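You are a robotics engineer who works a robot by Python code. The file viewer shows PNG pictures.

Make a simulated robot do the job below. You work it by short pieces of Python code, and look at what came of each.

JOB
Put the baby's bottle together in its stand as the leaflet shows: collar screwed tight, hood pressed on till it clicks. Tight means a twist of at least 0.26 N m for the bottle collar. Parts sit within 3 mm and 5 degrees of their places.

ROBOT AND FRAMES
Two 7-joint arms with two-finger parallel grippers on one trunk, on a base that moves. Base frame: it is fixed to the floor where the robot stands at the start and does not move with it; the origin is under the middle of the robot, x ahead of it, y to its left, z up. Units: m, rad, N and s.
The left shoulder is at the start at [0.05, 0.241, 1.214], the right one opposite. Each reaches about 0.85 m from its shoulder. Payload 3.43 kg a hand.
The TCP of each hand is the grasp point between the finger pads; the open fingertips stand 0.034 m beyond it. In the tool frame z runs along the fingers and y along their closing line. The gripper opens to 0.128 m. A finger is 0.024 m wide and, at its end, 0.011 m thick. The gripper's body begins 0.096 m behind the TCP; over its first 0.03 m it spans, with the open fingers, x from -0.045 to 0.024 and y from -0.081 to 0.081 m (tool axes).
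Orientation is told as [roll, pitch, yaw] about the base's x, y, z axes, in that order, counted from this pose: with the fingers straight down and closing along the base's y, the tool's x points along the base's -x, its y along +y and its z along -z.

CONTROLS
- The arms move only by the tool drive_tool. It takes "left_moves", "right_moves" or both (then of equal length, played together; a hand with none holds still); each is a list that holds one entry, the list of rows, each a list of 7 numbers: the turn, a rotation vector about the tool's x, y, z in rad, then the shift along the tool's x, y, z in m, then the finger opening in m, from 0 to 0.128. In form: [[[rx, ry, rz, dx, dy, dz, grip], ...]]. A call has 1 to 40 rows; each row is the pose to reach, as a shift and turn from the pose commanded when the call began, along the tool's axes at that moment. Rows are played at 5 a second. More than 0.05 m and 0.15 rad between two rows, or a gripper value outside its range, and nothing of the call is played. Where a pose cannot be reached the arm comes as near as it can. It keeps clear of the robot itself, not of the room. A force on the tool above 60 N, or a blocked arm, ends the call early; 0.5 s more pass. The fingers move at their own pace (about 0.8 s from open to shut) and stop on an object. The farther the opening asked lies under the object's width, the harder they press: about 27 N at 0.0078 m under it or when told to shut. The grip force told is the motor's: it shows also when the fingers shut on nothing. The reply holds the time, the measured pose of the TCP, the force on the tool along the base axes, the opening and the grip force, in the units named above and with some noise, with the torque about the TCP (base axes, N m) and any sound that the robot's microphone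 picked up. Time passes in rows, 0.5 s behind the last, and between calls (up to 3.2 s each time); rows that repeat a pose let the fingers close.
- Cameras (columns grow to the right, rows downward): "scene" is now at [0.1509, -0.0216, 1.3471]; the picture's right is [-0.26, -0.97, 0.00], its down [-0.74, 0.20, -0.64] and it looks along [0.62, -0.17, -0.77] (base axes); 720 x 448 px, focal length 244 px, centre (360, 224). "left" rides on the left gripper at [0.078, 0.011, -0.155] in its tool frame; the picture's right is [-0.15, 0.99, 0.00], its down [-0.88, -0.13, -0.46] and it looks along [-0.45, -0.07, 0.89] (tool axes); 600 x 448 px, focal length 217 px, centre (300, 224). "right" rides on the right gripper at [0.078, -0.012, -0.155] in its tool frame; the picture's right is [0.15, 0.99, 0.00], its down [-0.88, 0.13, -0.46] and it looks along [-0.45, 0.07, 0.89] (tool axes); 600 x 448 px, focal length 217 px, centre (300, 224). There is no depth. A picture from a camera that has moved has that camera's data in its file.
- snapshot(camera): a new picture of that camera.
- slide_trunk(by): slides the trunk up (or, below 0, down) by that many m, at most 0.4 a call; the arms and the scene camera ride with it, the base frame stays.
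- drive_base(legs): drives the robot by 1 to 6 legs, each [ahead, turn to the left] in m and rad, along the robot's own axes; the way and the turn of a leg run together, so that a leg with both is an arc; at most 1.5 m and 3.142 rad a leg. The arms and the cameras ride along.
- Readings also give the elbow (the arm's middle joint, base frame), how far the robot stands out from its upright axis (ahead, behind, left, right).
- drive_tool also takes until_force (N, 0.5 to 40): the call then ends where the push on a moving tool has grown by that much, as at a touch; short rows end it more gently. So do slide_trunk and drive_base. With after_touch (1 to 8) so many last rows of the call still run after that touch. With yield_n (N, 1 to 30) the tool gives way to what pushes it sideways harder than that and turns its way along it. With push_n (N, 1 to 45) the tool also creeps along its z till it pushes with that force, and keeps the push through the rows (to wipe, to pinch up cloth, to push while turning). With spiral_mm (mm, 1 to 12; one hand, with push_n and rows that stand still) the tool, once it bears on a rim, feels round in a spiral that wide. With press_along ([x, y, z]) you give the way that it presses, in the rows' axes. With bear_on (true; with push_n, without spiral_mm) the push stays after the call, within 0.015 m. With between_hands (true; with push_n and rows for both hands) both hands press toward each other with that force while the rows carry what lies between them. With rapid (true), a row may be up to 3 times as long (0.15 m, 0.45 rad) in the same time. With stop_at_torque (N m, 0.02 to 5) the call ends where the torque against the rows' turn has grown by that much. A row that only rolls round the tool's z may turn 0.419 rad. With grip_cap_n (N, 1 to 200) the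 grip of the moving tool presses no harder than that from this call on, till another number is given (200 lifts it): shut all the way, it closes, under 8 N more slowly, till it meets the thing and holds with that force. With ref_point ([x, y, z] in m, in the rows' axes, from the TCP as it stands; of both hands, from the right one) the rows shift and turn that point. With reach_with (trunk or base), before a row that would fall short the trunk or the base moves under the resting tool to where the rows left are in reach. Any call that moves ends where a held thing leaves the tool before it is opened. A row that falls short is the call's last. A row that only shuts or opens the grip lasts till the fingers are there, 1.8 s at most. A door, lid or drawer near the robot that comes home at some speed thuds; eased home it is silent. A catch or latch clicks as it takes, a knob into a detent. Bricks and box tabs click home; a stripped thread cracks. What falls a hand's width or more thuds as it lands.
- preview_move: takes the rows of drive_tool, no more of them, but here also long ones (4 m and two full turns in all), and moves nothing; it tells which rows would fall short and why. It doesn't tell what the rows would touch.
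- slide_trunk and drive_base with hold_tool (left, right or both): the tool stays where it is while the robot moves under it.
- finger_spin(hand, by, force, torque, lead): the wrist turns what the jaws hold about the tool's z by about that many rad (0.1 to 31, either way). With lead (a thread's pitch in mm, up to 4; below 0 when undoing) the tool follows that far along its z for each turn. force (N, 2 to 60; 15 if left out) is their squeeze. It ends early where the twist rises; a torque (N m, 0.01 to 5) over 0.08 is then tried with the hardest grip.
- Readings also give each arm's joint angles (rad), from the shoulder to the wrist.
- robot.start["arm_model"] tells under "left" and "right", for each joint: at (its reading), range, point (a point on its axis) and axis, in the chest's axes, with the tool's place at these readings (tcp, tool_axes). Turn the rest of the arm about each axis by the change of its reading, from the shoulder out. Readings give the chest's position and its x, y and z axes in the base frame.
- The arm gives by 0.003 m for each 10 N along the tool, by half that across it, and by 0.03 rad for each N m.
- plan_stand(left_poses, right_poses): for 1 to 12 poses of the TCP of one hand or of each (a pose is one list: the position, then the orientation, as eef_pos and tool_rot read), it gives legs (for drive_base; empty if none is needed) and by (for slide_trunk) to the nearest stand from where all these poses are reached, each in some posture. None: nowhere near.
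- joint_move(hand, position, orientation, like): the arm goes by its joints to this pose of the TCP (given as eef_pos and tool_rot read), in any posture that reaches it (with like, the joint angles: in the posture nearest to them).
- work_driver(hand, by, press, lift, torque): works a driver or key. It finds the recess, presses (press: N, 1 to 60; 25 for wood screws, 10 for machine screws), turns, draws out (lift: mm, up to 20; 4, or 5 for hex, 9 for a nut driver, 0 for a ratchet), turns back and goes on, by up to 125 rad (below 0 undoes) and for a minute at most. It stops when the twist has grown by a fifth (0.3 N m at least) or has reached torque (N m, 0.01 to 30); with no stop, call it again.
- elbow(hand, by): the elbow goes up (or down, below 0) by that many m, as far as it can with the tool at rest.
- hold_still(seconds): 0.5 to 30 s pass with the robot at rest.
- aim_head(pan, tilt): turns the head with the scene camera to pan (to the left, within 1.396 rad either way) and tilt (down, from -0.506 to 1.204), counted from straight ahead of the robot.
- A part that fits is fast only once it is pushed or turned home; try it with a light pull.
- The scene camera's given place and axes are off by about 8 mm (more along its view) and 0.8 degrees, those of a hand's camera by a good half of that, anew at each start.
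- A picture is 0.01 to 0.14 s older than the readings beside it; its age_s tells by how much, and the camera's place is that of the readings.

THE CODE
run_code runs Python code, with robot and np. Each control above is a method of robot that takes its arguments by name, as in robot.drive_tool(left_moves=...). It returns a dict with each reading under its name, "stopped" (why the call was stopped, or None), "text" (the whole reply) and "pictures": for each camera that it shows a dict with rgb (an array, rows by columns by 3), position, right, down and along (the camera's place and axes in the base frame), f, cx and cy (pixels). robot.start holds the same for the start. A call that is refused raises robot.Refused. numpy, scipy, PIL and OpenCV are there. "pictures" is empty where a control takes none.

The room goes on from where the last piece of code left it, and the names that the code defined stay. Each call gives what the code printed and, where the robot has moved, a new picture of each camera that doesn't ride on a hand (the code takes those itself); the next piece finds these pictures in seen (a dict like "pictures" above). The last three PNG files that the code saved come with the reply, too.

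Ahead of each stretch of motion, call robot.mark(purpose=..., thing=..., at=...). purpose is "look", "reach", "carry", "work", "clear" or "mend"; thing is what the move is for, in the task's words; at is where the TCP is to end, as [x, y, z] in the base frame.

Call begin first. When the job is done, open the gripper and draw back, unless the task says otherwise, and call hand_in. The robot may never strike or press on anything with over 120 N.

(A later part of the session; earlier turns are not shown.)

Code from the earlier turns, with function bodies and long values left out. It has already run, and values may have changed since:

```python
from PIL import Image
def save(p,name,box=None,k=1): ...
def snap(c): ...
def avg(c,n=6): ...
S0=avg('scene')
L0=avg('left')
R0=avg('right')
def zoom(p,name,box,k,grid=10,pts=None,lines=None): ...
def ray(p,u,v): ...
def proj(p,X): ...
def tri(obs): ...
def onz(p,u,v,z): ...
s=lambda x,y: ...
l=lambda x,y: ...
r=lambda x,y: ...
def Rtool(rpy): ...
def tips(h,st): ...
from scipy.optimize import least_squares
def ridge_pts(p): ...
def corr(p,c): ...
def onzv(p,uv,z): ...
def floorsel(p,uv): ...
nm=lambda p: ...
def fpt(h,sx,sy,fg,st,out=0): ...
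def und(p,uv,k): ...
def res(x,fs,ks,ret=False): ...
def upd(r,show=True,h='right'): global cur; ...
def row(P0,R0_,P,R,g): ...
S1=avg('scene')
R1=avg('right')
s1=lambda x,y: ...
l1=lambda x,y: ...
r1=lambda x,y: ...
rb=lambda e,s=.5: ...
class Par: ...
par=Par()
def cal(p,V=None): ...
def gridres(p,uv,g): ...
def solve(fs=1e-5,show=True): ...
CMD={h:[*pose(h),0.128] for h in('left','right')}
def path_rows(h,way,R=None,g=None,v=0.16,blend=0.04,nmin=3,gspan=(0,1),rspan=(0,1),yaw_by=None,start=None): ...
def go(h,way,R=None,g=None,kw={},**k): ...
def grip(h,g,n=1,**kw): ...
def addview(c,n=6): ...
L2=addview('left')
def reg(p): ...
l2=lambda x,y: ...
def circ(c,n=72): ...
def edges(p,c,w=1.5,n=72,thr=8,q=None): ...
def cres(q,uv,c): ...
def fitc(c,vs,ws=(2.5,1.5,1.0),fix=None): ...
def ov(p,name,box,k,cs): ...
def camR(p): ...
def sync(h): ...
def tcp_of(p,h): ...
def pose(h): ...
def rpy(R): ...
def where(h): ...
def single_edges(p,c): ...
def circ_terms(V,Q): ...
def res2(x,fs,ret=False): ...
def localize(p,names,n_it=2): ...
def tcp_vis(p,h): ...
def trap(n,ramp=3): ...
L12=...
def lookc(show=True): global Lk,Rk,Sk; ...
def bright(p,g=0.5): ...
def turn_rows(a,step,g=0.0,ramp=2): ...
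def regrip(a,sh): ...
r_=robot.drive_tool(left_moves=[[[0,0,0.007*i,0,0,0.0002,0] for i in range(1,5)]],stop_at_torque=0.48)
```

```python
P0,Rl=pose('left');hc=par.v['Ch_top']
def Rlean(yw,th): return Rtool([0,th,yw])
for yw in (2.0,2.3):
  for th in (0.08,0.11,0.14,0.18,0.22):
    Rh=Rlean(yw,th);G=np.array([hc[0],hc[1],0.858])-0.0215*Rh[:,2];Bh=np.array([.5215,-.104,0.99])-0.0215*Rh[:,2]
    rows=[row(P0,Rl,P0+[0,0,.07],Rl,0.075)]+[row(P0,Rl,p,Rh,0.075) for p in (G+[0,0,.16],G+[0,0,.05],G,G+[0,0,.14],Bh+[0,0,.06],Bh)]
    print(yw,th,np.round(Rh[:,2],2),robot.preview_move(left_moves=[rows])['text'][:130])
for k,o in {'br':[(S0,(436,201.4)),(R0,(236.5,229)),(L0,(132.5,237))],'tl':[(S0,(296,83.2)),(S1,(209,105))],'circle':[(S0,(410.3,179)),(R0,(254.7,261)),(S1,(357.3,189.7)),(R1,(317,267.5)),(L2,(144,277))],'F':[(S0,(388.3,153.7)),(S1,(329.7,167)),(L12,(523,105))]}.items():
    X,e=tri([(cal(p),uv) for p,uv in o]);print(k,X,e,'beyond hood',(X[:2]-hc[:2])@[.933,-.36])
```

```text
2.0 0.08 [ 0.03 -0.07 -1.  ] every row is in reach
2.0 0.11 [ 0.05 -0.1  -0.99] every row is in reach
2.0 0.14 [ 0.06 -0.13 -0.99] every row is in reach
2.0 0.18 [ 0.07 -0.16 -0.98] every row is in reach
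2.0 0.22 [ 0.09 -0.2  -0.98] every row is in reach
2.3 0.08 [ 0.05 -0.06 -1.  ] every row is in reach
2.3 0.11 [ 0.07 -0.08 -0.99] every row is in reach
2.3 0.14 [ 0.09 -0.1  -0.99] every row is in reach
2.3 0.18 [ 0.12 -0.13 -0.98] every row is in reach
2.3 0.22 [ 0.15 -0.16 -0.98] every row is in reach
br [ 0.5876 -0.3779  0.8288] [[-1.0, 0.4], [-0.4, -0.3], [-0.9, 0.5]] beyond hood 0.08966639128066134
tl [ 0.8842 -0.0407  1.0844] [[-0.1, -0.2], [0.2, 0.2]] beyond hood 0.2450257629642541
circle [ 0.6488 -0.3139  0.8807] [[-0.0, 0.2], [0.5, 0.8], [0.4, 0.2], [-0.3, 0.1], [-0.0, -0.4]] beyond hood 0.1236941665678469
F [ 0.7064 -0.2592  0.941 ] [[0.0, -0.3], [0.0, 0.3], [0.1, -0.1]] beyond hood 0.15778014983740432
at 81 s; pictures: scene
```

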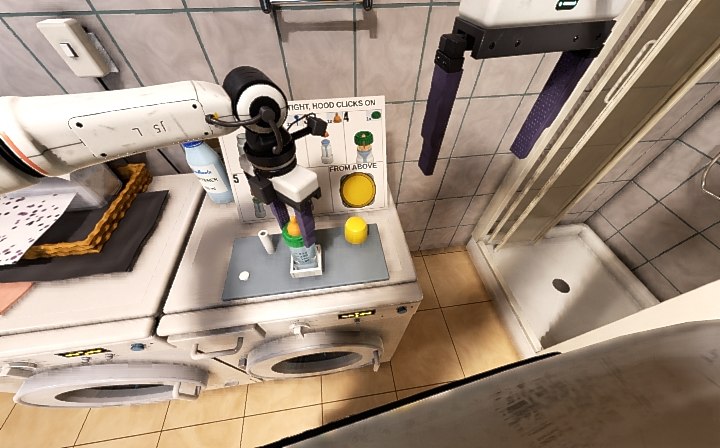

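```python
P=np.array([0.5218,-0.1036,0.9857]);CMD['left']=[P,Rtool([-0.001,-0.003,1.985]),0.0]
robot.mark(purpose='clear',thing='collar',at=list(P))
grip('left',0.078)
RH=Rlean(2.0,0.12);G=np.array([hc[0],hc[1],0.858])-0.0215*RH[:,2]
robot.mark(purpose='reach',thing='hood',at=list(G))
go('left',[P+[0,0,0.05],[G[0],G[1],1.025],G+[0,0,0.05]],RH,0.078,v=0.16,blend=[0.025,0.05],rspan=(.15,.7))
L14=addview('left');S14=addview('scene');R14=addview('right')
P,R=tcp_of(L14,'left');print(P,rpy(R),CMD['left'][0])
c,_,e=fitc(hc,[L14],fix=[2,3],ws=(3.5,2,1));print(c,e,hc)
save(L14,'a.png',None,2);ov(L14,'b.png',(240,140,360,260),8,[c,[c[0],c[1],.835,.029]])
```

```text
stopped: None t 82.2
  eef_pos [0.5206, -0.1027, 0.9852];  tool_rot [-0.002, 0.001, 1.981];  force [0.6, 1.1, 0.8];  torque [-0.01, 0.01, -0.02];  grip_width 0.0775;  finger_force 0.1;  joint angles [1.669, 0.244, -1.682, 1.499, -1.47, 1.494, 0.333];
{'left_mean force': [0.52, -0.23, 1.11], 'right_mean force': [-0.08, -0.18, -0.21], "left joints allow a turn about the tool's z of": [3.316, -2.618], 'stops so far': 1}
stopped: None t 85.1
  eef_pos [0.5398, -0.2452, 0.9282];  tool_rot [0.002, 0.118, 2.0];  force [-0.1, -0.6, 0.7];  torque [-0.03, 0.01, 0.0];  grip_width 0.0775;  finger_force 0.1;  joint angles [1.531, -0.18, -1.707, 0.92, -1.546, 1.328, 0.208];
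{"left joints allow a turn about the tool's z of": [3.142, -2.793], 'stops so far': 1}
[ 0.5376 -0.2436  0.9295] [0.0008 0.1164 1.9987] [ 0.5404 -0.2462  0.9293]
[ 0.5383 -0.2471  0.8814  0.0251] [(65, 0.2)] [ 0.5414 -0.2486  0.8814  0.0251]
at 85 s; pictures: scene, a.png, b.png
```

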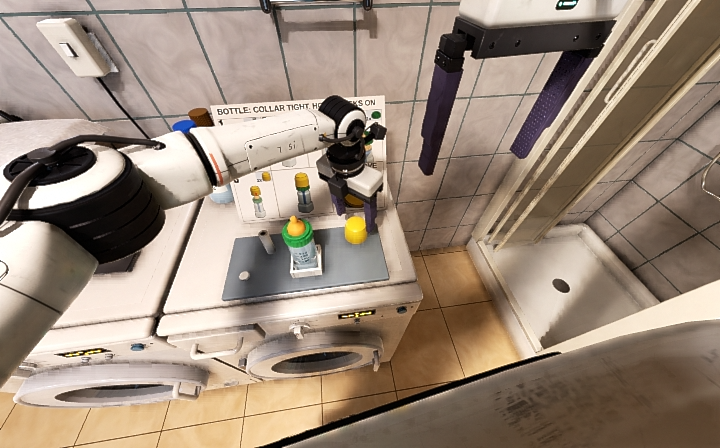

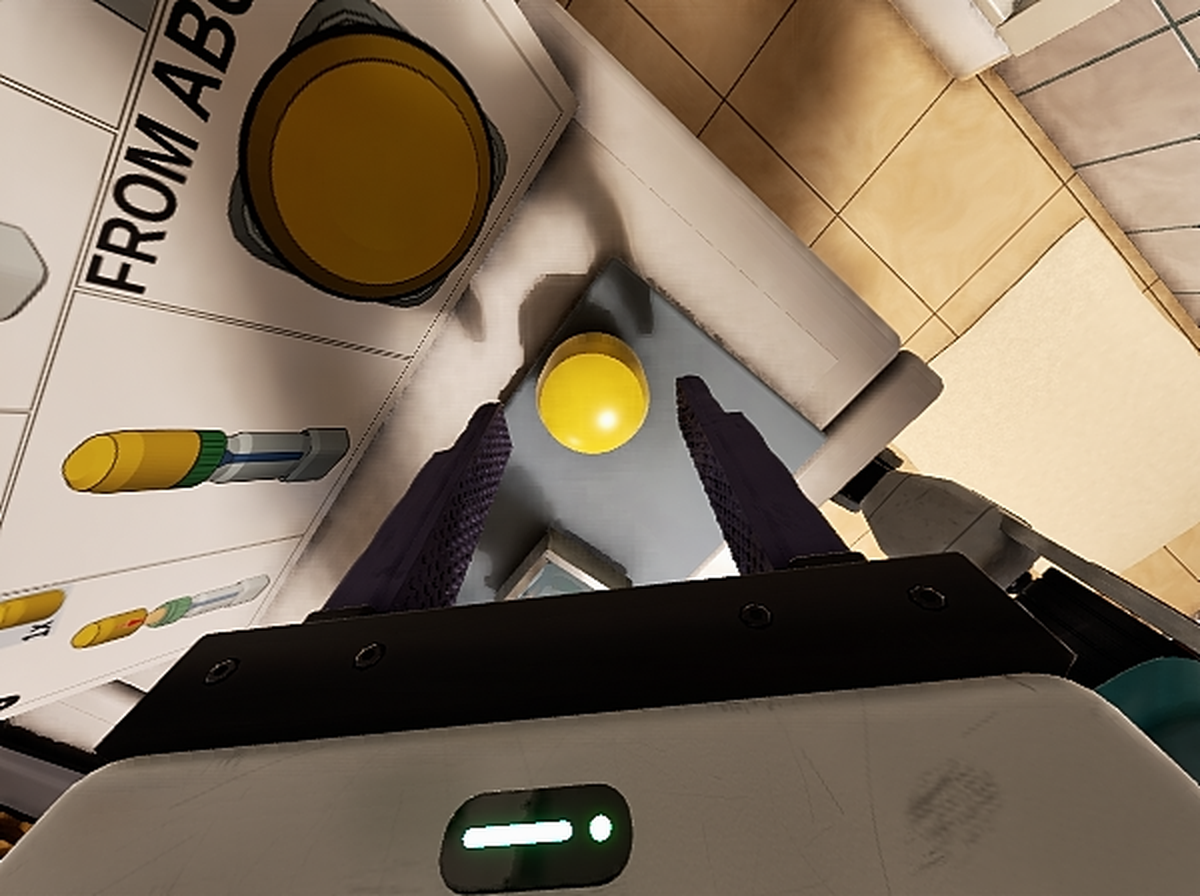

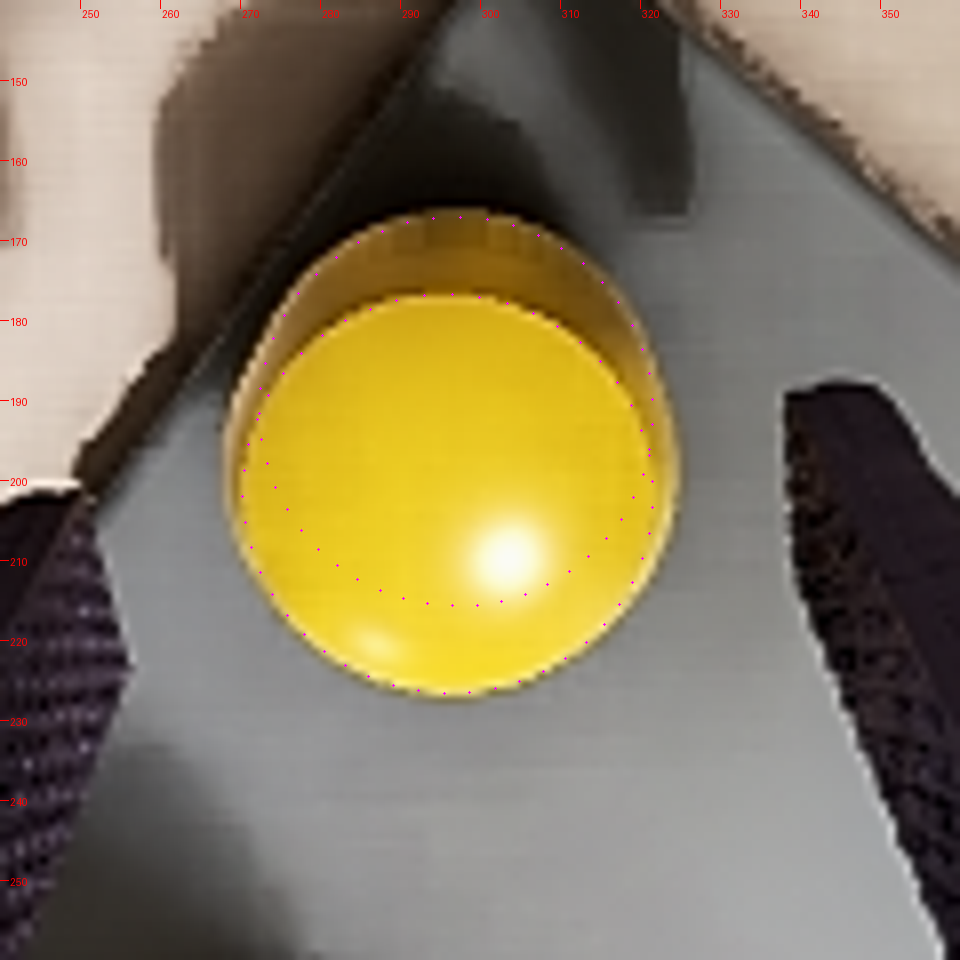

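```python
for p in (S14,R14):print(localize(p,['d_top']+(['hold'] if p['cam']=='S' else [])))
cB,_,e=fitc([.5216,-.1042,.974,.0257],[S14,R14],fix=[3],ws=(1.5,1));print('collar top',cB,e)
go('left',[G+[-0.0002,-0.001,0]],RH,0.072,v=0.08)
where('left')
grip('left',0.0,n=1,grip_cap_n=200)
L15=addview('left');P,R=tcp_of(L15,'left');print(P,rpy(R))
c,_,e=fitc(hc,[L15],fix=[2,3],ws=(4,2,1));hoff=R.T@(c[:3]-P);print(c,e,hoff)
ov(L15,'a.png',(240,150,360,270),8,[c,[c[0],c[1],.835,.0295]]);ov(S14,'b.png',(255,195,345,285),10,[cB]);ov(R14,'c.png',(375,185,465,275),10,[cB])
```

```text
[-0.0004 -0.0003 -0.0004 -0.0001  0.0002 -0.0003]
[ 0.0004  0.0017 -0.0002  0.0007 -0.0002 -0.0005]
collar top [ 0.5209 -0.103   0.9723  0.0257] [(56, 0.15), (44, 0.16)]
stopped: None t 87.0
  eef_pos [0.5392, -0.2458, 0.8785];  tool_rot [0.002, 0.119, 1.998];  force [-0.7, 0.1, -0.4];  torque [0.03, 0.01, -0.01];  grip_width 0.0716;  finger_force 0.0;  joint angles [1.44, -0.211, -1.754, 0.852, -1.585, 1.253, 0.183];
{"left joints allow a turn about the tool's z of": [3.142, -2.793], 'stops so far': 1}
TCP [ 0.5371 -0.2463  0.8786] [0.0011 0.1168 1.9981] cmd [ 0.5402 -0.2472  0.8793]
stopped: None t 87.9
  eef_pos [0.5391, -0.2458, 0.8784];  tool_rot [0.004, 0.119, 1.998];  force [-0.2, -0.3, 0.3];  torque [0.02, 0.01, 0.0];  grip_width 0.0579;  finger_force 27.2;  joint angles [1.44, -0.211, -1.752, 0.852, -1.585, 1.253, 0.183];
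{'left_mean force': [-0.06, 0.02, 0.11], 'right_mean force': [0.1, 0.27, -0.29], "left joints allow a turn about the tool's z of": [3.142, -2.793], 'stops so far': 1}
[ 0.5371 -0.2463  0.8786] [0.0015 0.1167 1.9981]
[ 0.5371 -0.2486  0.8814  0.0251] [(67, 0.13)] [ 0.0024  0.0009 -0.0026]
at 88 s; pictures: scene, a.png, b.png, c.png
```

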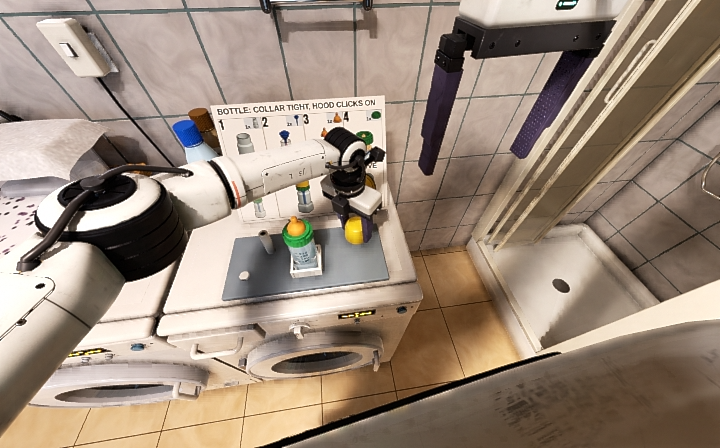

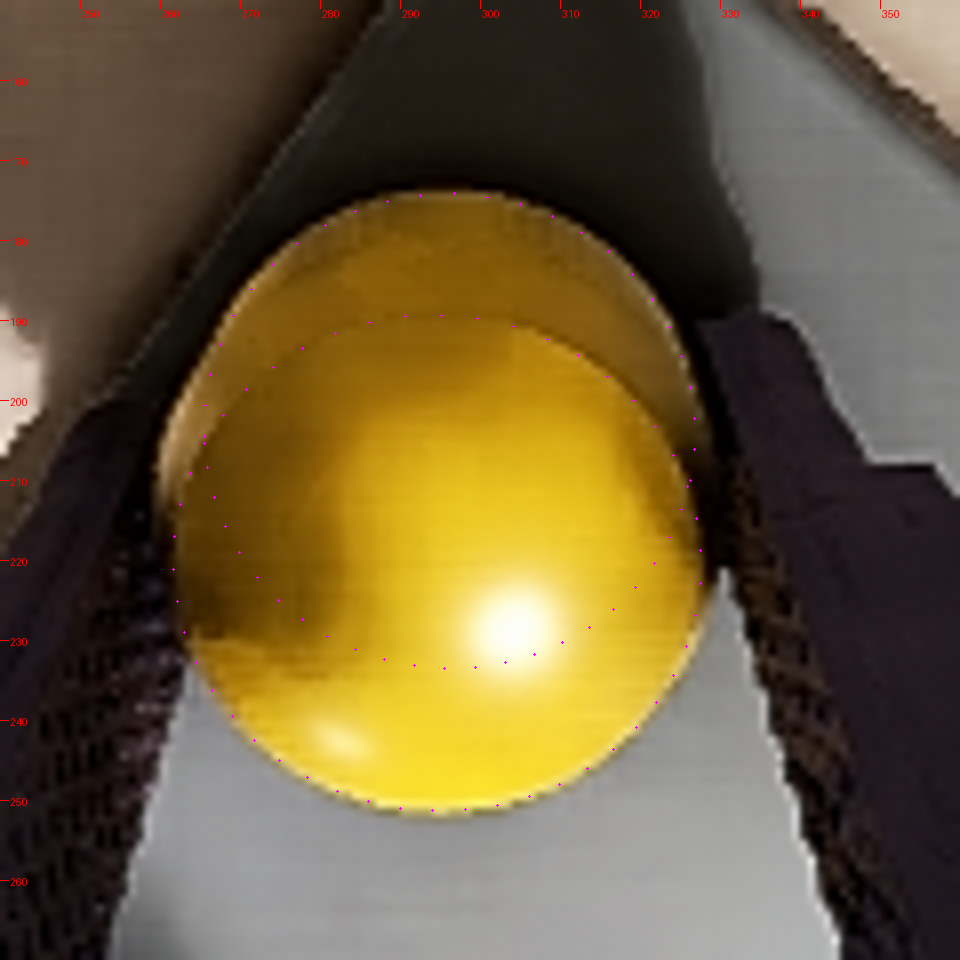

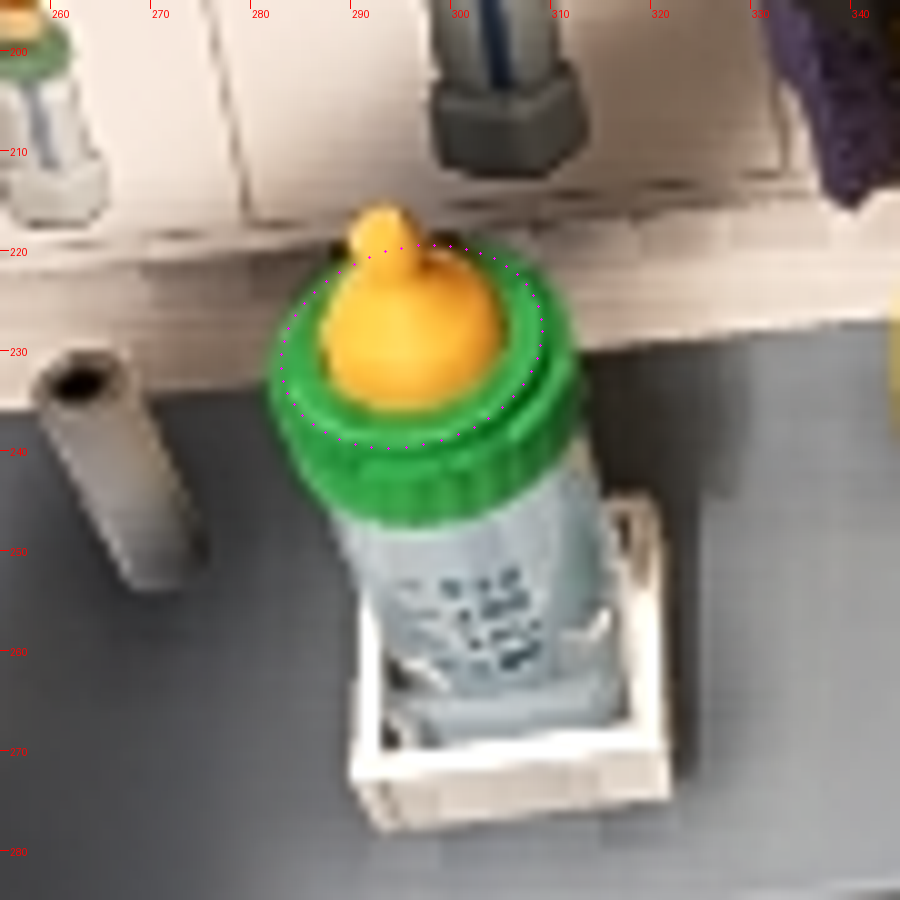

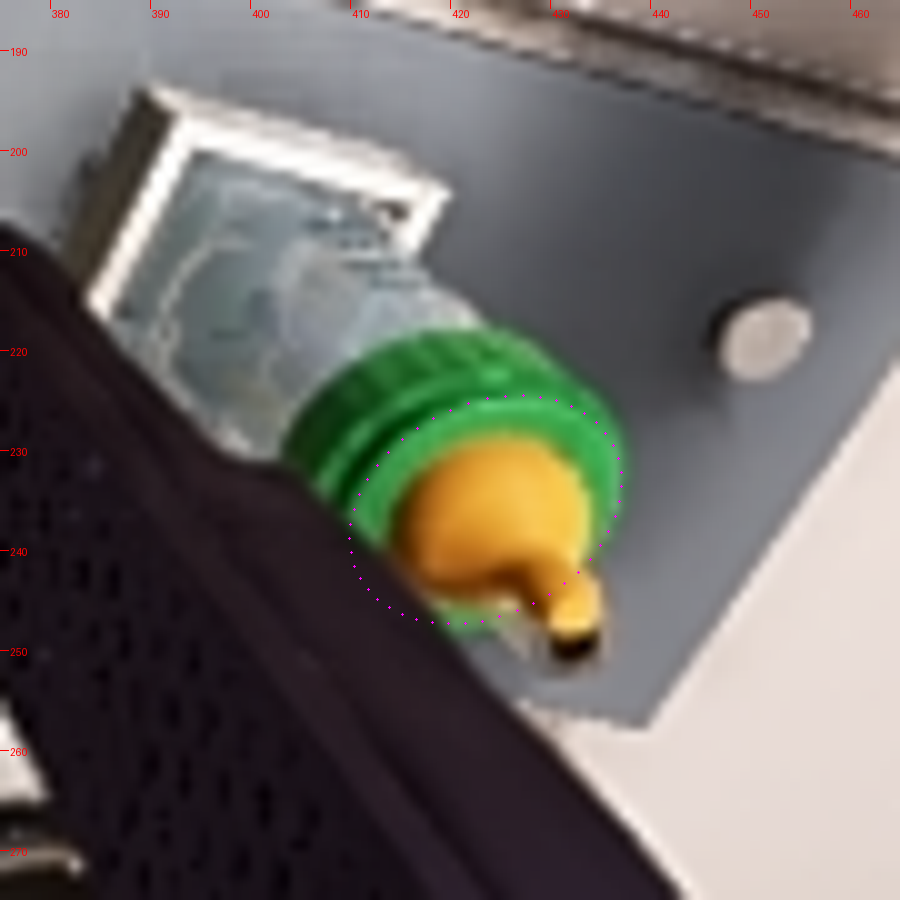

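```python
Pc=CMD['left'][0].copy();tg=Pc[:2]+[-0.0195,0.1455]
robot.mark(purpose='carry',thing='hood',at=[*tg,1.017])
go('left',[[Pc[0],Pc[1]+0.004,0.93],[Pc[0]-0.004,Pc[1]+0.035,1.08],[*tg,1.08],[*tg,1.0235]],RH,v=0.16,blend=[0.03,0.04,0.022])
def lookh():
    global Lk,Sk,Rk
    Lk=addview('left',4);Sk=addview('scene',4);Rk=addview('right',4)
    for p in (Sk,Rk):localize(p,['d_top']+(['hold'] if p['cam']=='S' else []))
    P,R=tcp_of(Lk,'left');print('TCP',P,rpy(R));return P,R
P,R=lookh();ht=P+R@hoff;print(ht)
cs=[[*ht,.0251],[ht[0],ht[1],ht[2]-.0464,.0295],[.5213,-.1033,.967,.0295],[.5213,-.1033,.948,.0295]]
ov(Lk,'a.png',(250,145,340,255),9,cs);ov(Sk,'b.png',(255,180,345,270),10,cs);ov(Rk,'c.png',(385,195,475,285),10,cs)
```

```text
stopped: None t 91.6
  eef_pos [0.5202, -0.102, 1.0235];  tool_rot [0.002, 0.119, 1.998];  force [-0.8, 0.1, -0.9];  torque [-0.01, 0.01, -0.02];  grip_width 0.0579;  finger_force 26.5;  joint angles [1.716, 0.342, -1.621, 1.63, -1.478, 1.452, 0.389];
{"left joints allow a turn about the tool's z of": [3.316, -2.618], 'stops so far': 1}
TCP [ 0.519  -0.1011  1.0226] [0.0021 0.1177 1.9989]
[ 0.519  -0.1034  1.0254]
at 92 s; pictures: scene, a.png, b.png, c.png
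```

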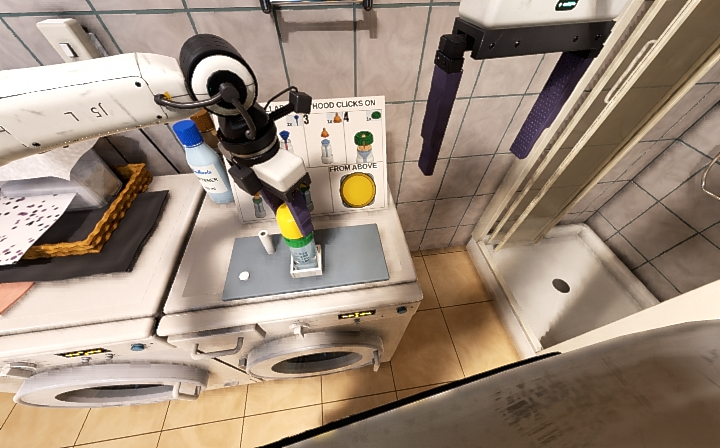

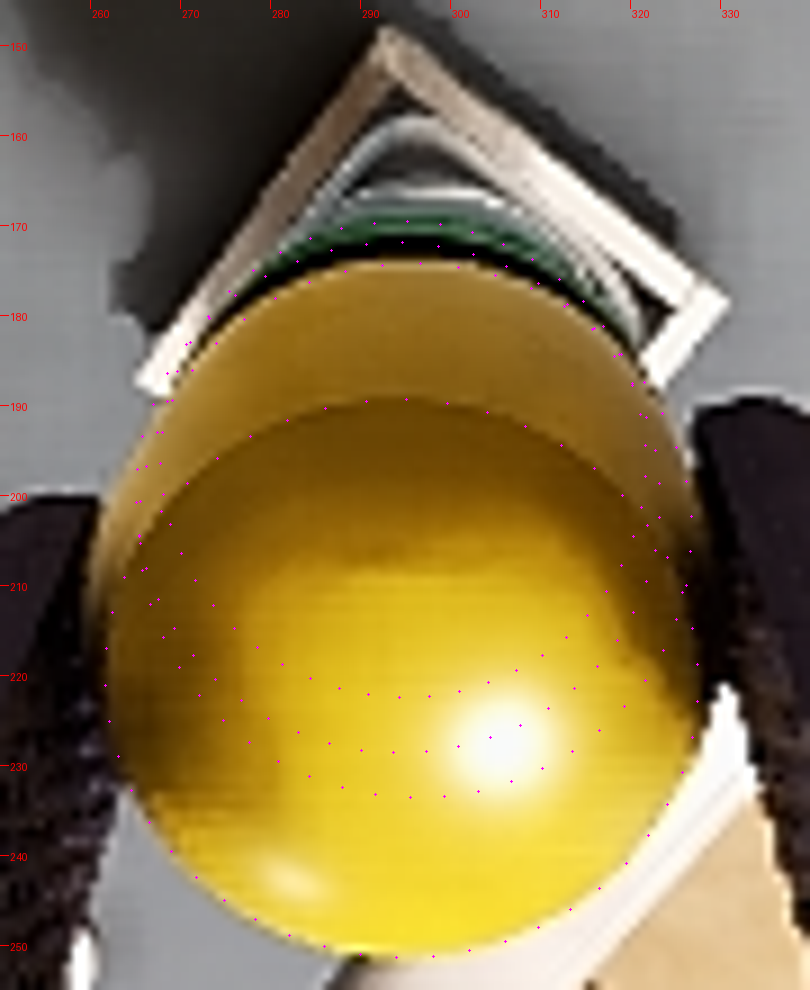

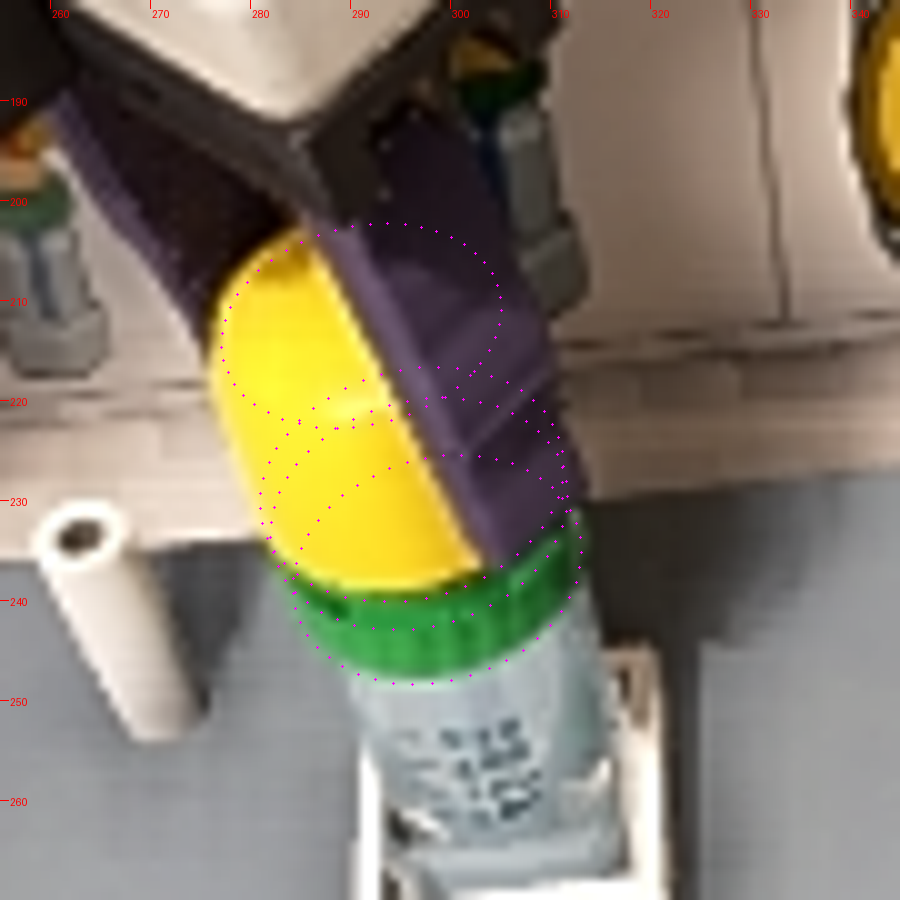

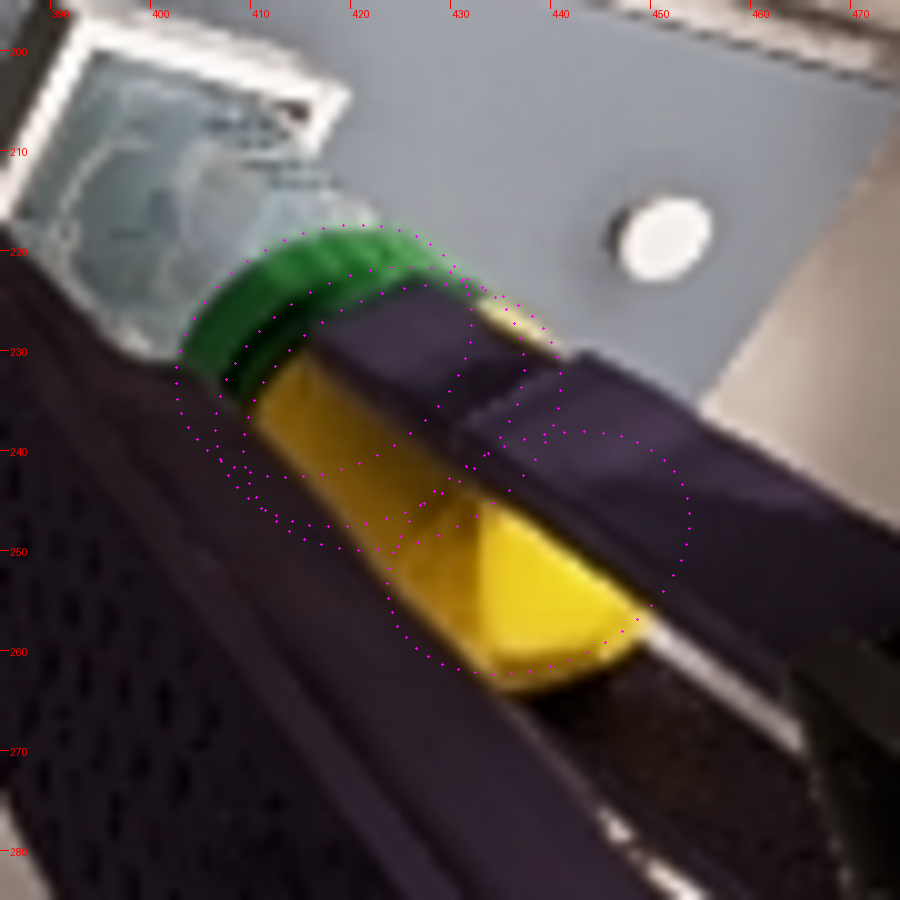

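```python
def fitarc(p,c,a0,a1,ws=(1.8,1.0)):
    c=np.array(c,float);q=cal(p);c0=c.copy()
    for w in ws:
        e=edges(p,c,w,n=180,q=q);X=onzv(q,e,c[2]);a=np.degrees(np.arctan2(X[:,1]-c[1],X[:,0]-c[0]))
        e=e[((a-a0)%360)<((a1-a0)%360)]
        c[:2]=least_squares(lambda x:rb(cres(q,e,np.r_[x,c[2:]]),.4),c[:2],x_scale=.001).x
    return c,len(e),round(float(np.median(np.abs(cres(q,e,c)))),2)
zh=0.980
out={}
for n,p,rh,rc in (('L',Lk,(-125,-5),(-105,-25)),('S',Sk,(115,205),(120,250)),('R',Rk,None,(170,300))):
    a=fitarc(p,[.5205,-.1034,zh if n!='L' else .979,.0295],*rh) if rh else None;b=fitarc(p,[.5205,-.1038,.9485 if n!='L' else .9475,.0292],*rc);print(n,a,b,None if a is None else (b[0]-a[0])[:2]);out[n]=(a,b)
print('L rib top',fitarc(Lk,[.52,-.104,.9662,.0292],-100,-30,ws=(1,.7)))
print('top S',fitarc(Sk,[.5205,-.1034,1.0264,.0251],30,100),'top R',fitarc(Rk,[.5205,-.1034,1.0264,.0251],-10,60))
print([ (k,onz(cal(Lk),*uv,.861),par.v[k]) for k,uv in (('stand_fr',(292.6,147.8)),('stand_nr',(331.3,178.6)))])
ov(Lk,'a.png',(260,155,335,205),14,[out['L'][0][0],out['L'][1][0]])
```

```text
L (array([ 0.5194, -0.104 ,  0.979 ,  0.0295]), 56, 0.12) (array([ 0.5213, -0.1023,  0.9475,  0.0292]), 34, 0.24) [0.0019 0.0018]
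S (array([ 0.5211, -0.1027,  0.98  ,  0.0295]), 40, 0.11) (array([ 0.5217, -0.1041,  0.9485,  0.0292]), 61, 0.1) [ 0.0006 -0.0015]
R None (array([ 0.522 , -0.104 ,  0.9485,  0.0292]), 50, 0.1) None
L rib top (array([ 0.5195, -0.1049,  0.9662,  0.0292]), 24, 0.11)
top S (array([ 0.5204, -0.1023,  1.0264,  0.0251]), 31, 0.17) top R (array([ 0.522 , -0.1023,  1.0264,  0.0251]), 32, 0.05)
[('stand_fr', array([ 0.5403, -0.1488,  0.861 ]), array([ 0.5409, -0.149 ,  0.8615])), ('stand_nr', array([ 0.4746, -0.124 ,  0.861 ]), array([ 0.4765, -0.124 ,  0.8598]))]
at 92 s; pictures: a.png
```

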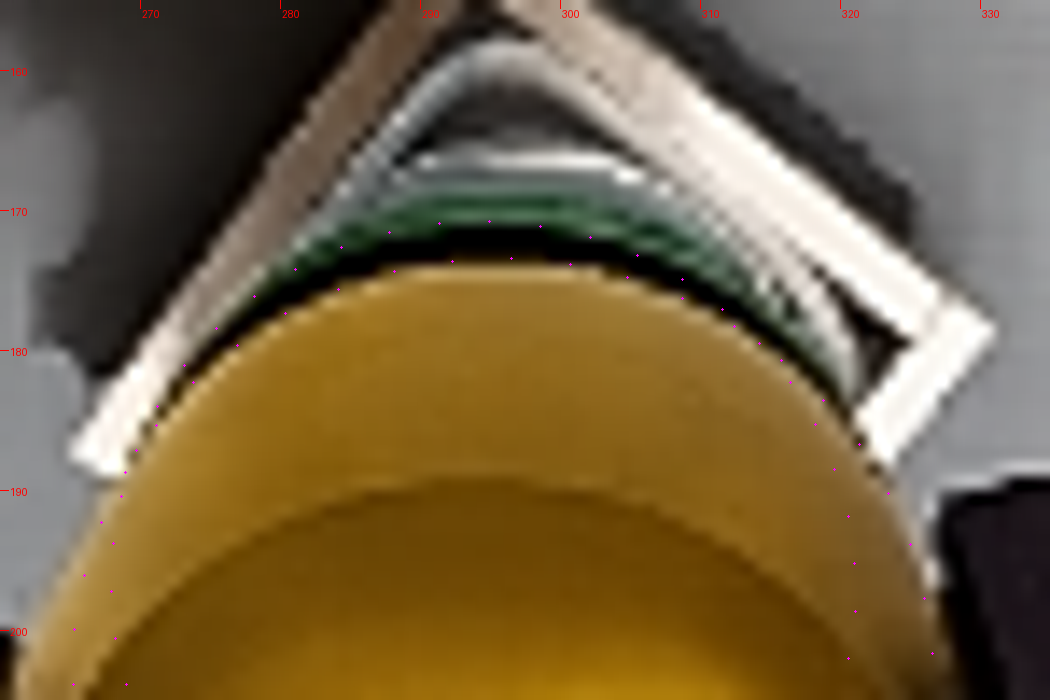

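```python
Pc=CMD['left'][0].copy();d=np.array([0.0002,-0.0008,0])
offs=[d-[0,0,z] for z in (.0015,.004,.0065,.009,.0115,.014,.016)]
upd(robot.drive_tool(left_moves=[[row(Pc,RH,Pc+o,RH,0.0) for o in offs]],until_force=4),h='left')
P,R=lookh();ht=P+R@hoff;print(ht)
zb=ht[2]-.0464
a=fitarc(Lk,[ht[0],ht[1],zb,.0295],-125,-5);print('L hood',a);print('L rib top',fitarc(Lk,[*a[0][:2],.9662,.0292],-100,-30,ws=(1,.7)))
a2=fitarc(Sk,[.5213,-.1036,zb+.001,.0295],115,205);b2=fitarc(Sk,[.5217,-.1041,.9485,.0292],120,250);print('S',a2,b2)
print('top S',fitarc(Sk,[.5205,-.1034,ht[2]+.001,.0251],30,100),'top R',fitarc(Rk,[.5215,-.1034,ht[2]+.001,.0251],-10,60))
ov(Lk,'a.png',(260,155,335,205),14,[a[0]]);ov(Sk,'b.png',(255,180,345,270),10,[a2[0],b2[0]]);ov(Rk,'c.png',(385,195,475,285),10,[a2[0],b2[0]])
```

```text
stopped: stopped in row 7 (left hand): the force on the tool changed by as much as was asked; the commanded pose now lies on the row's line, as far along as the tool got t 93.7
  eef_pos [0.5197, -0.1036, 1.0104];  tool_rot [0.0, 0.113, 1.999];  force [0.2, -0.3, -1.0];  torque [0.11, -0.03, 0.03];  grip_width 0.0579;  finger_force 27.3;  joint angles [1.695, 0.333, -1.635, 1.625, -1.499, 1.435, 0.393];
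{"left joints allow a turn about the tool's z of": [3.316, -2.618], 'heard': 'snap', 'stops so far': 1, 'stopped in row 7 (left hand)': "the force on the tool changed by as much as was asked; the commanded pose now lies on the row's line, as far along as the tool got"}
TCP [ 0.5189 -0.1005  1.0096] [0.0012 0.1123 1.9963]
[ 0.5189 -0.1028  1.0124]
L hood (array([ 0.5193, -0.103 ,  0.966 ,  0.0295]), 59, 0.17)
L rib top (array([ 0.5193, -0.1033,  0.9662,  0.0292]), 35, 0.11)
S (array([ 0.5205, -0.1049,  0.967 ,  0.0295]), 43, 0.1) (array([ 0.5218, -0.1056,  0.9485,  0.0292]), 65, 0.1)
top S (array([ 0.52  , -0.1038,  1.0134,  0.0251]), 32, 0.19) top R (array([ 0.5219, -0.104 ,  1.0134,  0.0251]), 33, 0.09)
at 94 s; pictures: scene, a.png, b.png, c.png
```

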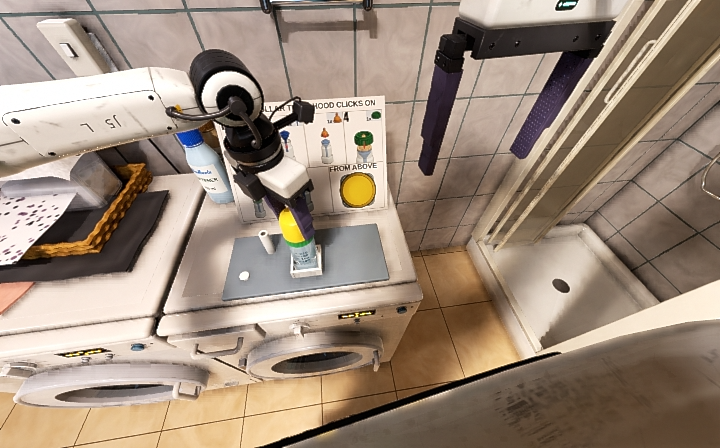

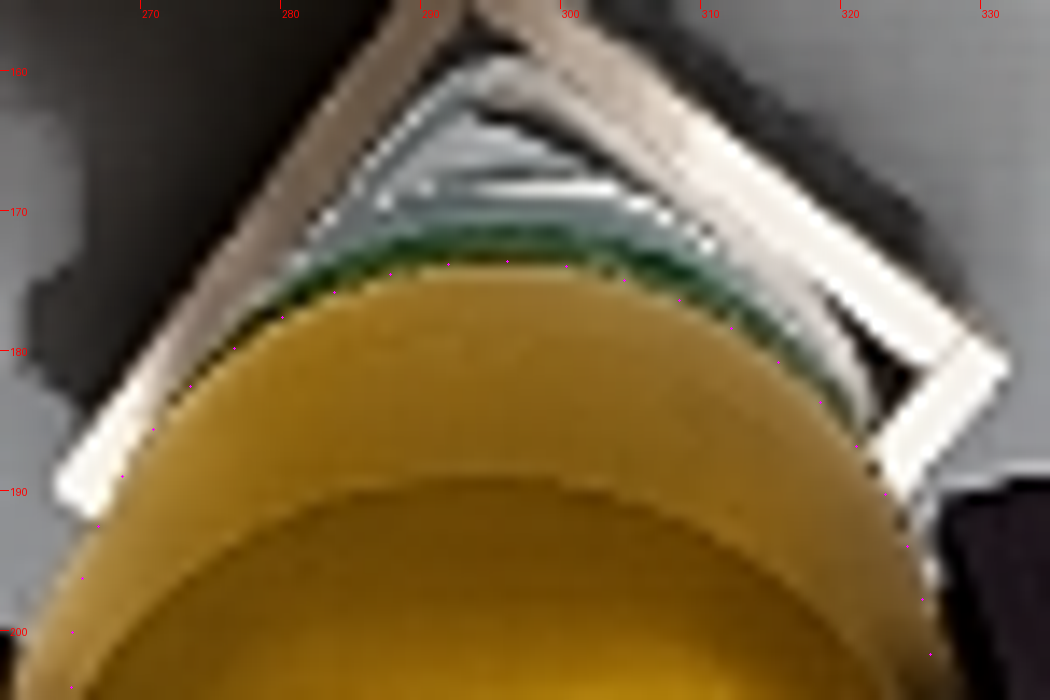

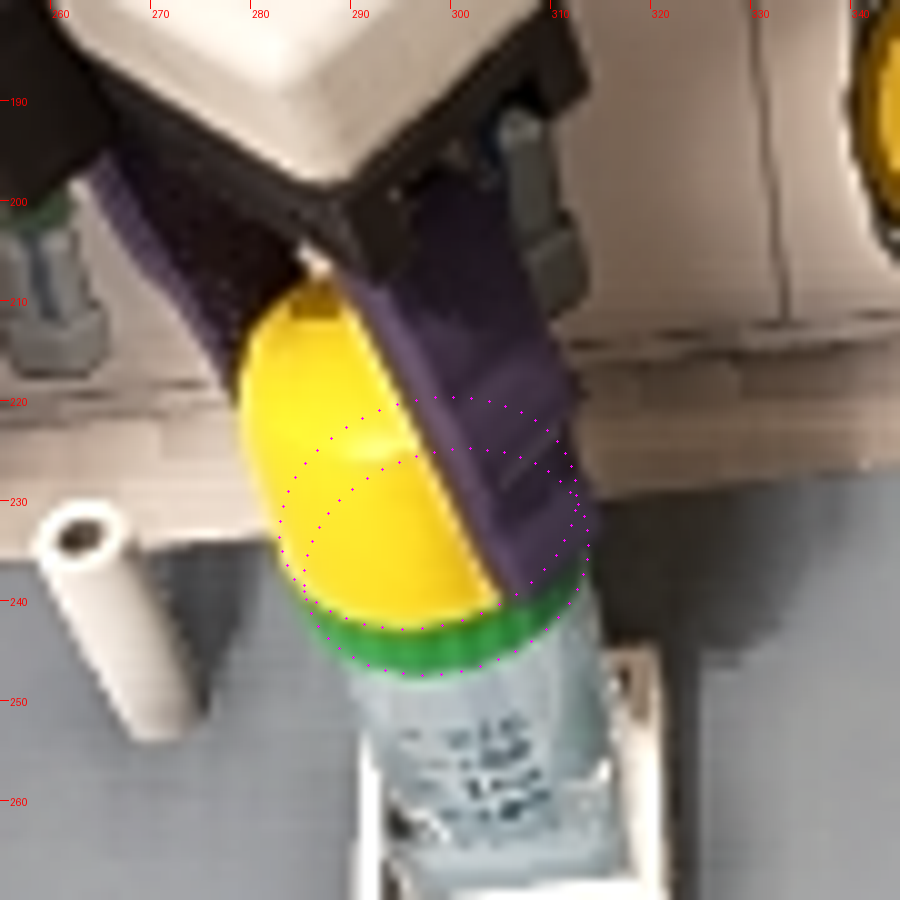

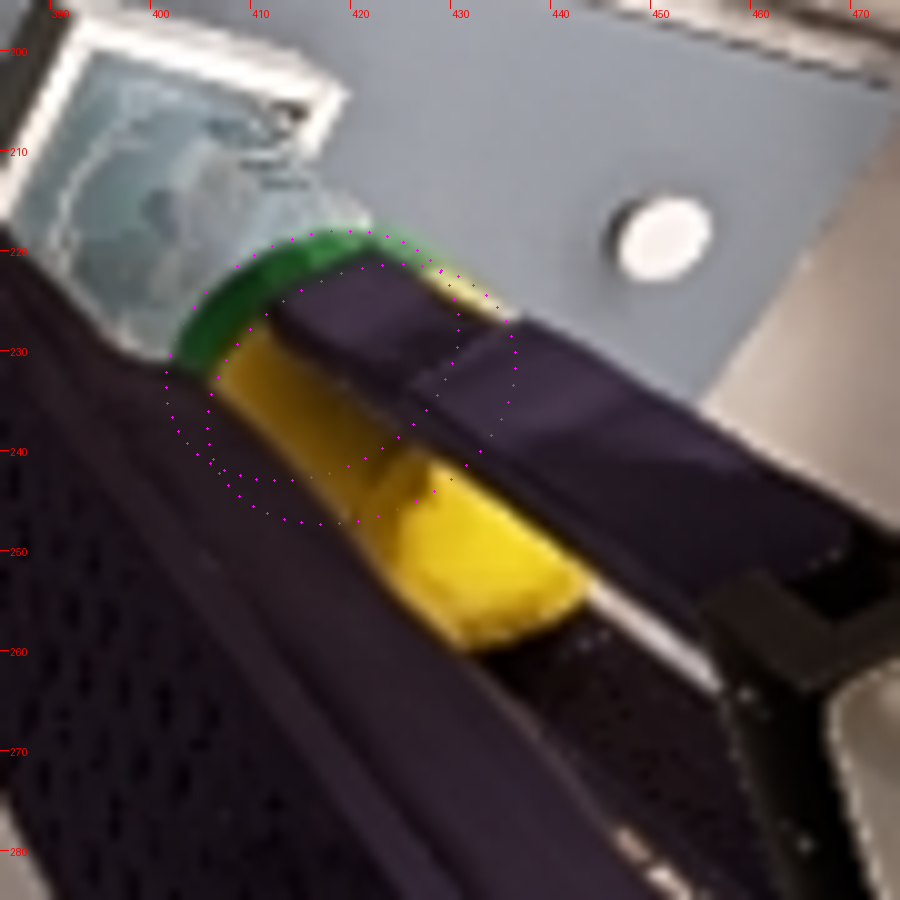

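```python
robot.mark(purpose='work',thing='hood',at=[0.520,-0.1025,1.009])
RH2=Rtool([0,0.113,1.999]);Pc=np.array([0.520,-0.1025,1.010])
vr=lambda zs,g=0.0:[[row(Pc,RH2,Pc+[0,0,z],RH2,g) for z in zs]]
upd(robot.drive_tool(left_moves=vr([-.0015,-.003,-.0045])),h='left');where('left')
Sa=addview('scene',4);La=addview('left',4)
upd(robot.drive_tool(left_moves=vr([.002,.005,.0075])),h='left')
P,R=lookh();localize(Sa,['d_top','hold'])
print('collar bottom pressed',fitarc(Sa,[.5217,-.1045,.9485,.0292],120,250),'pulled',fitarc(Sk,[.5217,-.1045,.9515,.0292],120,250))
def side(ps,box,k,name):
    Image.fromarray(np.hstack([np.array(Image.fromarray(np.clip(p['rgb'],0,255).astype(np.uint8)).crop(box).resize(((box[2]-box[0])*k,(box[3]-box[1])*k),Image.BICUBIC)) for p in ps])).save(name)
side([Sa,Sk],(270,195,330,285),10,'a.png');side([La,Lk],(260,150,335,215),9,'b.png')
```

```text
stopped: None t 94.4
  eef_pos [0.5197, -0.1032, 1.0101];  tool_rot [0.0, 0.119, 1.998];  force [0.0, 2.0, 5.9];  torque [0.1, 0.05, -0.01];  grip_width 0.0579;  finger_force 26.8;  joint angles [1.691, 0.337, -1.635, 1.627, -1.501, 1.431, 0.393];
{"left joints allow a turn about the tool's z of": [3.316, -2.618], 'stops so far': 1}
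TCP [ 0.5186 -0.1025  1.0095] [0.0002 0.1172 1.9993] cmd [ 0.5207 -0.1017  1.0235]
stopped: None t 95.2
  eef_pos [0.5206, -0.1022, 1.0129];  tool_rot [0.003, 0.118, 1.998];  force [-0.1, 0.2, -0.9];  torque [0.08, 0.06, 0.03];  grip_width 0.0579;  finger_force 26.8;  joint angles [1.696, 0.337, -1.63, 1.625, -1.494, 1.438, 0.389];
{"left joints allow a turn about the tool's z of": [3.316, -2.618], 'stops so far': 1}
TCP [ 0.5195 -0.1025  1.0132] [0.0025 0.1161 1.9988]
collar bottom pressed (array([ 0.5218, -0.1053,  0.9485,  0.0292]), 65, 0.1) pulled (array([ 0.5218, -0.1051,  0.9515,  0.0292]), 63, 0.1)
at 95 s; pictures: scene, a.png, b.png
```

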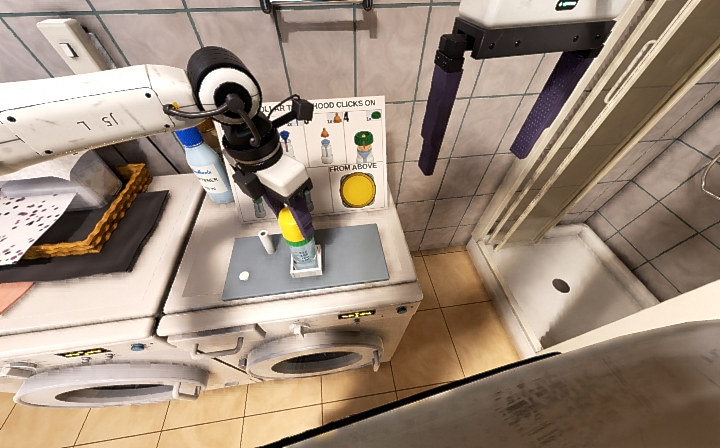

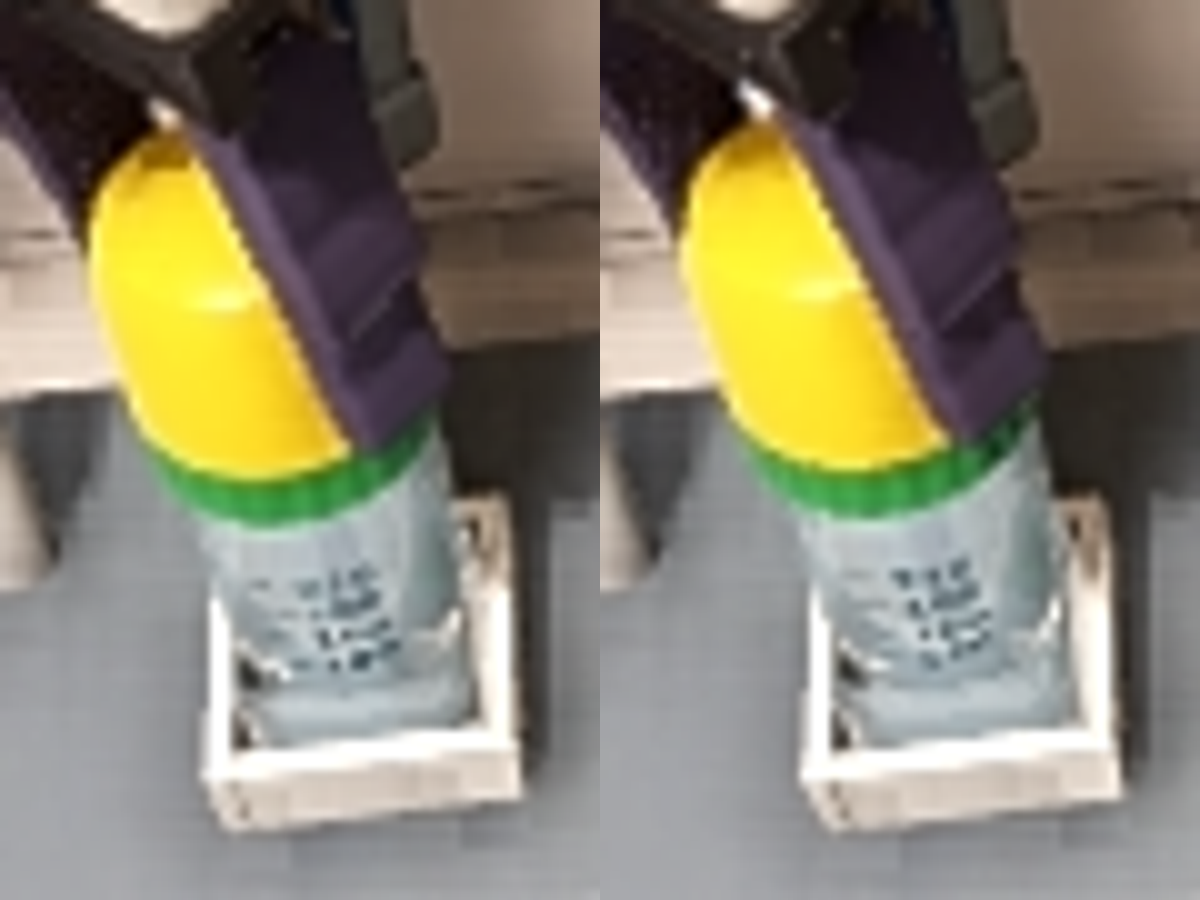

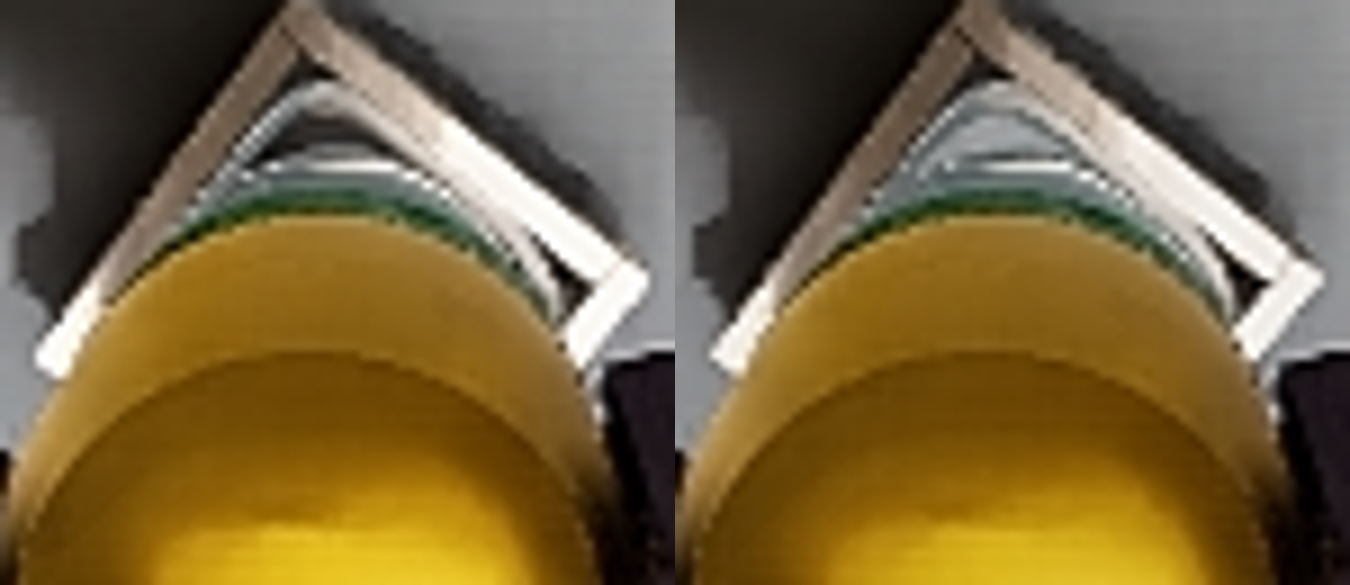

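```python
upd(robot.drive_tool(left_moves=vr([-.0018,-.0033,-.0043])),h='left')
P=np.array([0.520,-0.1025,1.0095]);CMD['left']=[P,RH,0.0]
E=[0.48,0.0,1.12]
robot.mark(purpose='clear',thing='hood',at=E)
grip('left',0.085)
go('left',[P+[0,0,0.09],E],RH,0.10,v=0.16,blend=0.04)
P,R=lookh()
a=fitarc(Sk,[.5215,-.1045,.9485,.0292],120,250);b=fitarc(Sk,[.5215,-.1045,.967,.0295],120,250);t,_,e=fitc([.5215,-.1045,1.0135,.0251],[Sk,Rk],fix=[3]);print(a,b,t,e)
ov(Sk,'a.png',(215,180,400,310),6,[t]);save(Lk,'b.png',None,2);ov(Rk,'c.png',(370,185,480,285),9,[t])
```

```text
stopped: None t 95.9
  eef_pos [0.5211, -0.1014, 1.009];  tool_rot [0.003, 0.118, 1.998];  force [0.0, 1.0, 1.0];  torque [0.05, 0.05, -0.02];  grip_width 0.0579;  finger_force 26.8;  joint angles [1.691, 0.339, -1.634, 1.627, -1.499, 1.433, 0.391];
{"left joints allow a turn about the tool's z of": [3.316, -2.618], 'stops so far': 1}
stopped: None t 96.7
  eef_pos [0.52, -0.1026, 1.0085];  tool_rot [0.001, 0.118, 1.998];  force [-0.7, 0.6, -0.8];  torque [-0.01, 0.02, 0.01];  grip_width 0.0848;  finger_force 0.1;  joint angles [1.689, 0.337, -1.635, 1.628, -1.503, 1.431, 0.393];
{'left_mean force': [-0.03, 0.2, 0.7], 'right_mean force': [0.07, 0.02, 0.16], "left joints allow a turn about the tool's z of": [3.316, -2.618], 'stops so far': 1}
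stopped: None t 98.8
  eef_pos [0.48, 0.0007, 1.1215];  tool_rot [0.0, 0.126, 2.0];  force [0.7, -0.7, 0.0];  torque [0.01, 0.02, 0.0];  grip_width 0.0978;  finger_force 0.1;  joint angles [1.873, 0.656, -1.457, 1.941, -1.29, 1.639, 0.428];
{"left joints allow a turn about the tool's z of": [3.491, -2.618], 'stops so far': 1}
TCP [ 0.4792 -0.0001  1.1211] [-0.0007  0.1264  1.9975]
(array([ 0.5217, -0.104 ,  0.9485,  0.0292]), 62, 0.11) (array([ 0.5207, -0.104 ,  0.967 ,  0.0295]), 65, 0.1) [ 0.5215 -0.104   1.013   0.0251] [(70, 0.1), (52, 0.1)]
at 99 s; pictures: scene, a.png, b.png, c.png
```

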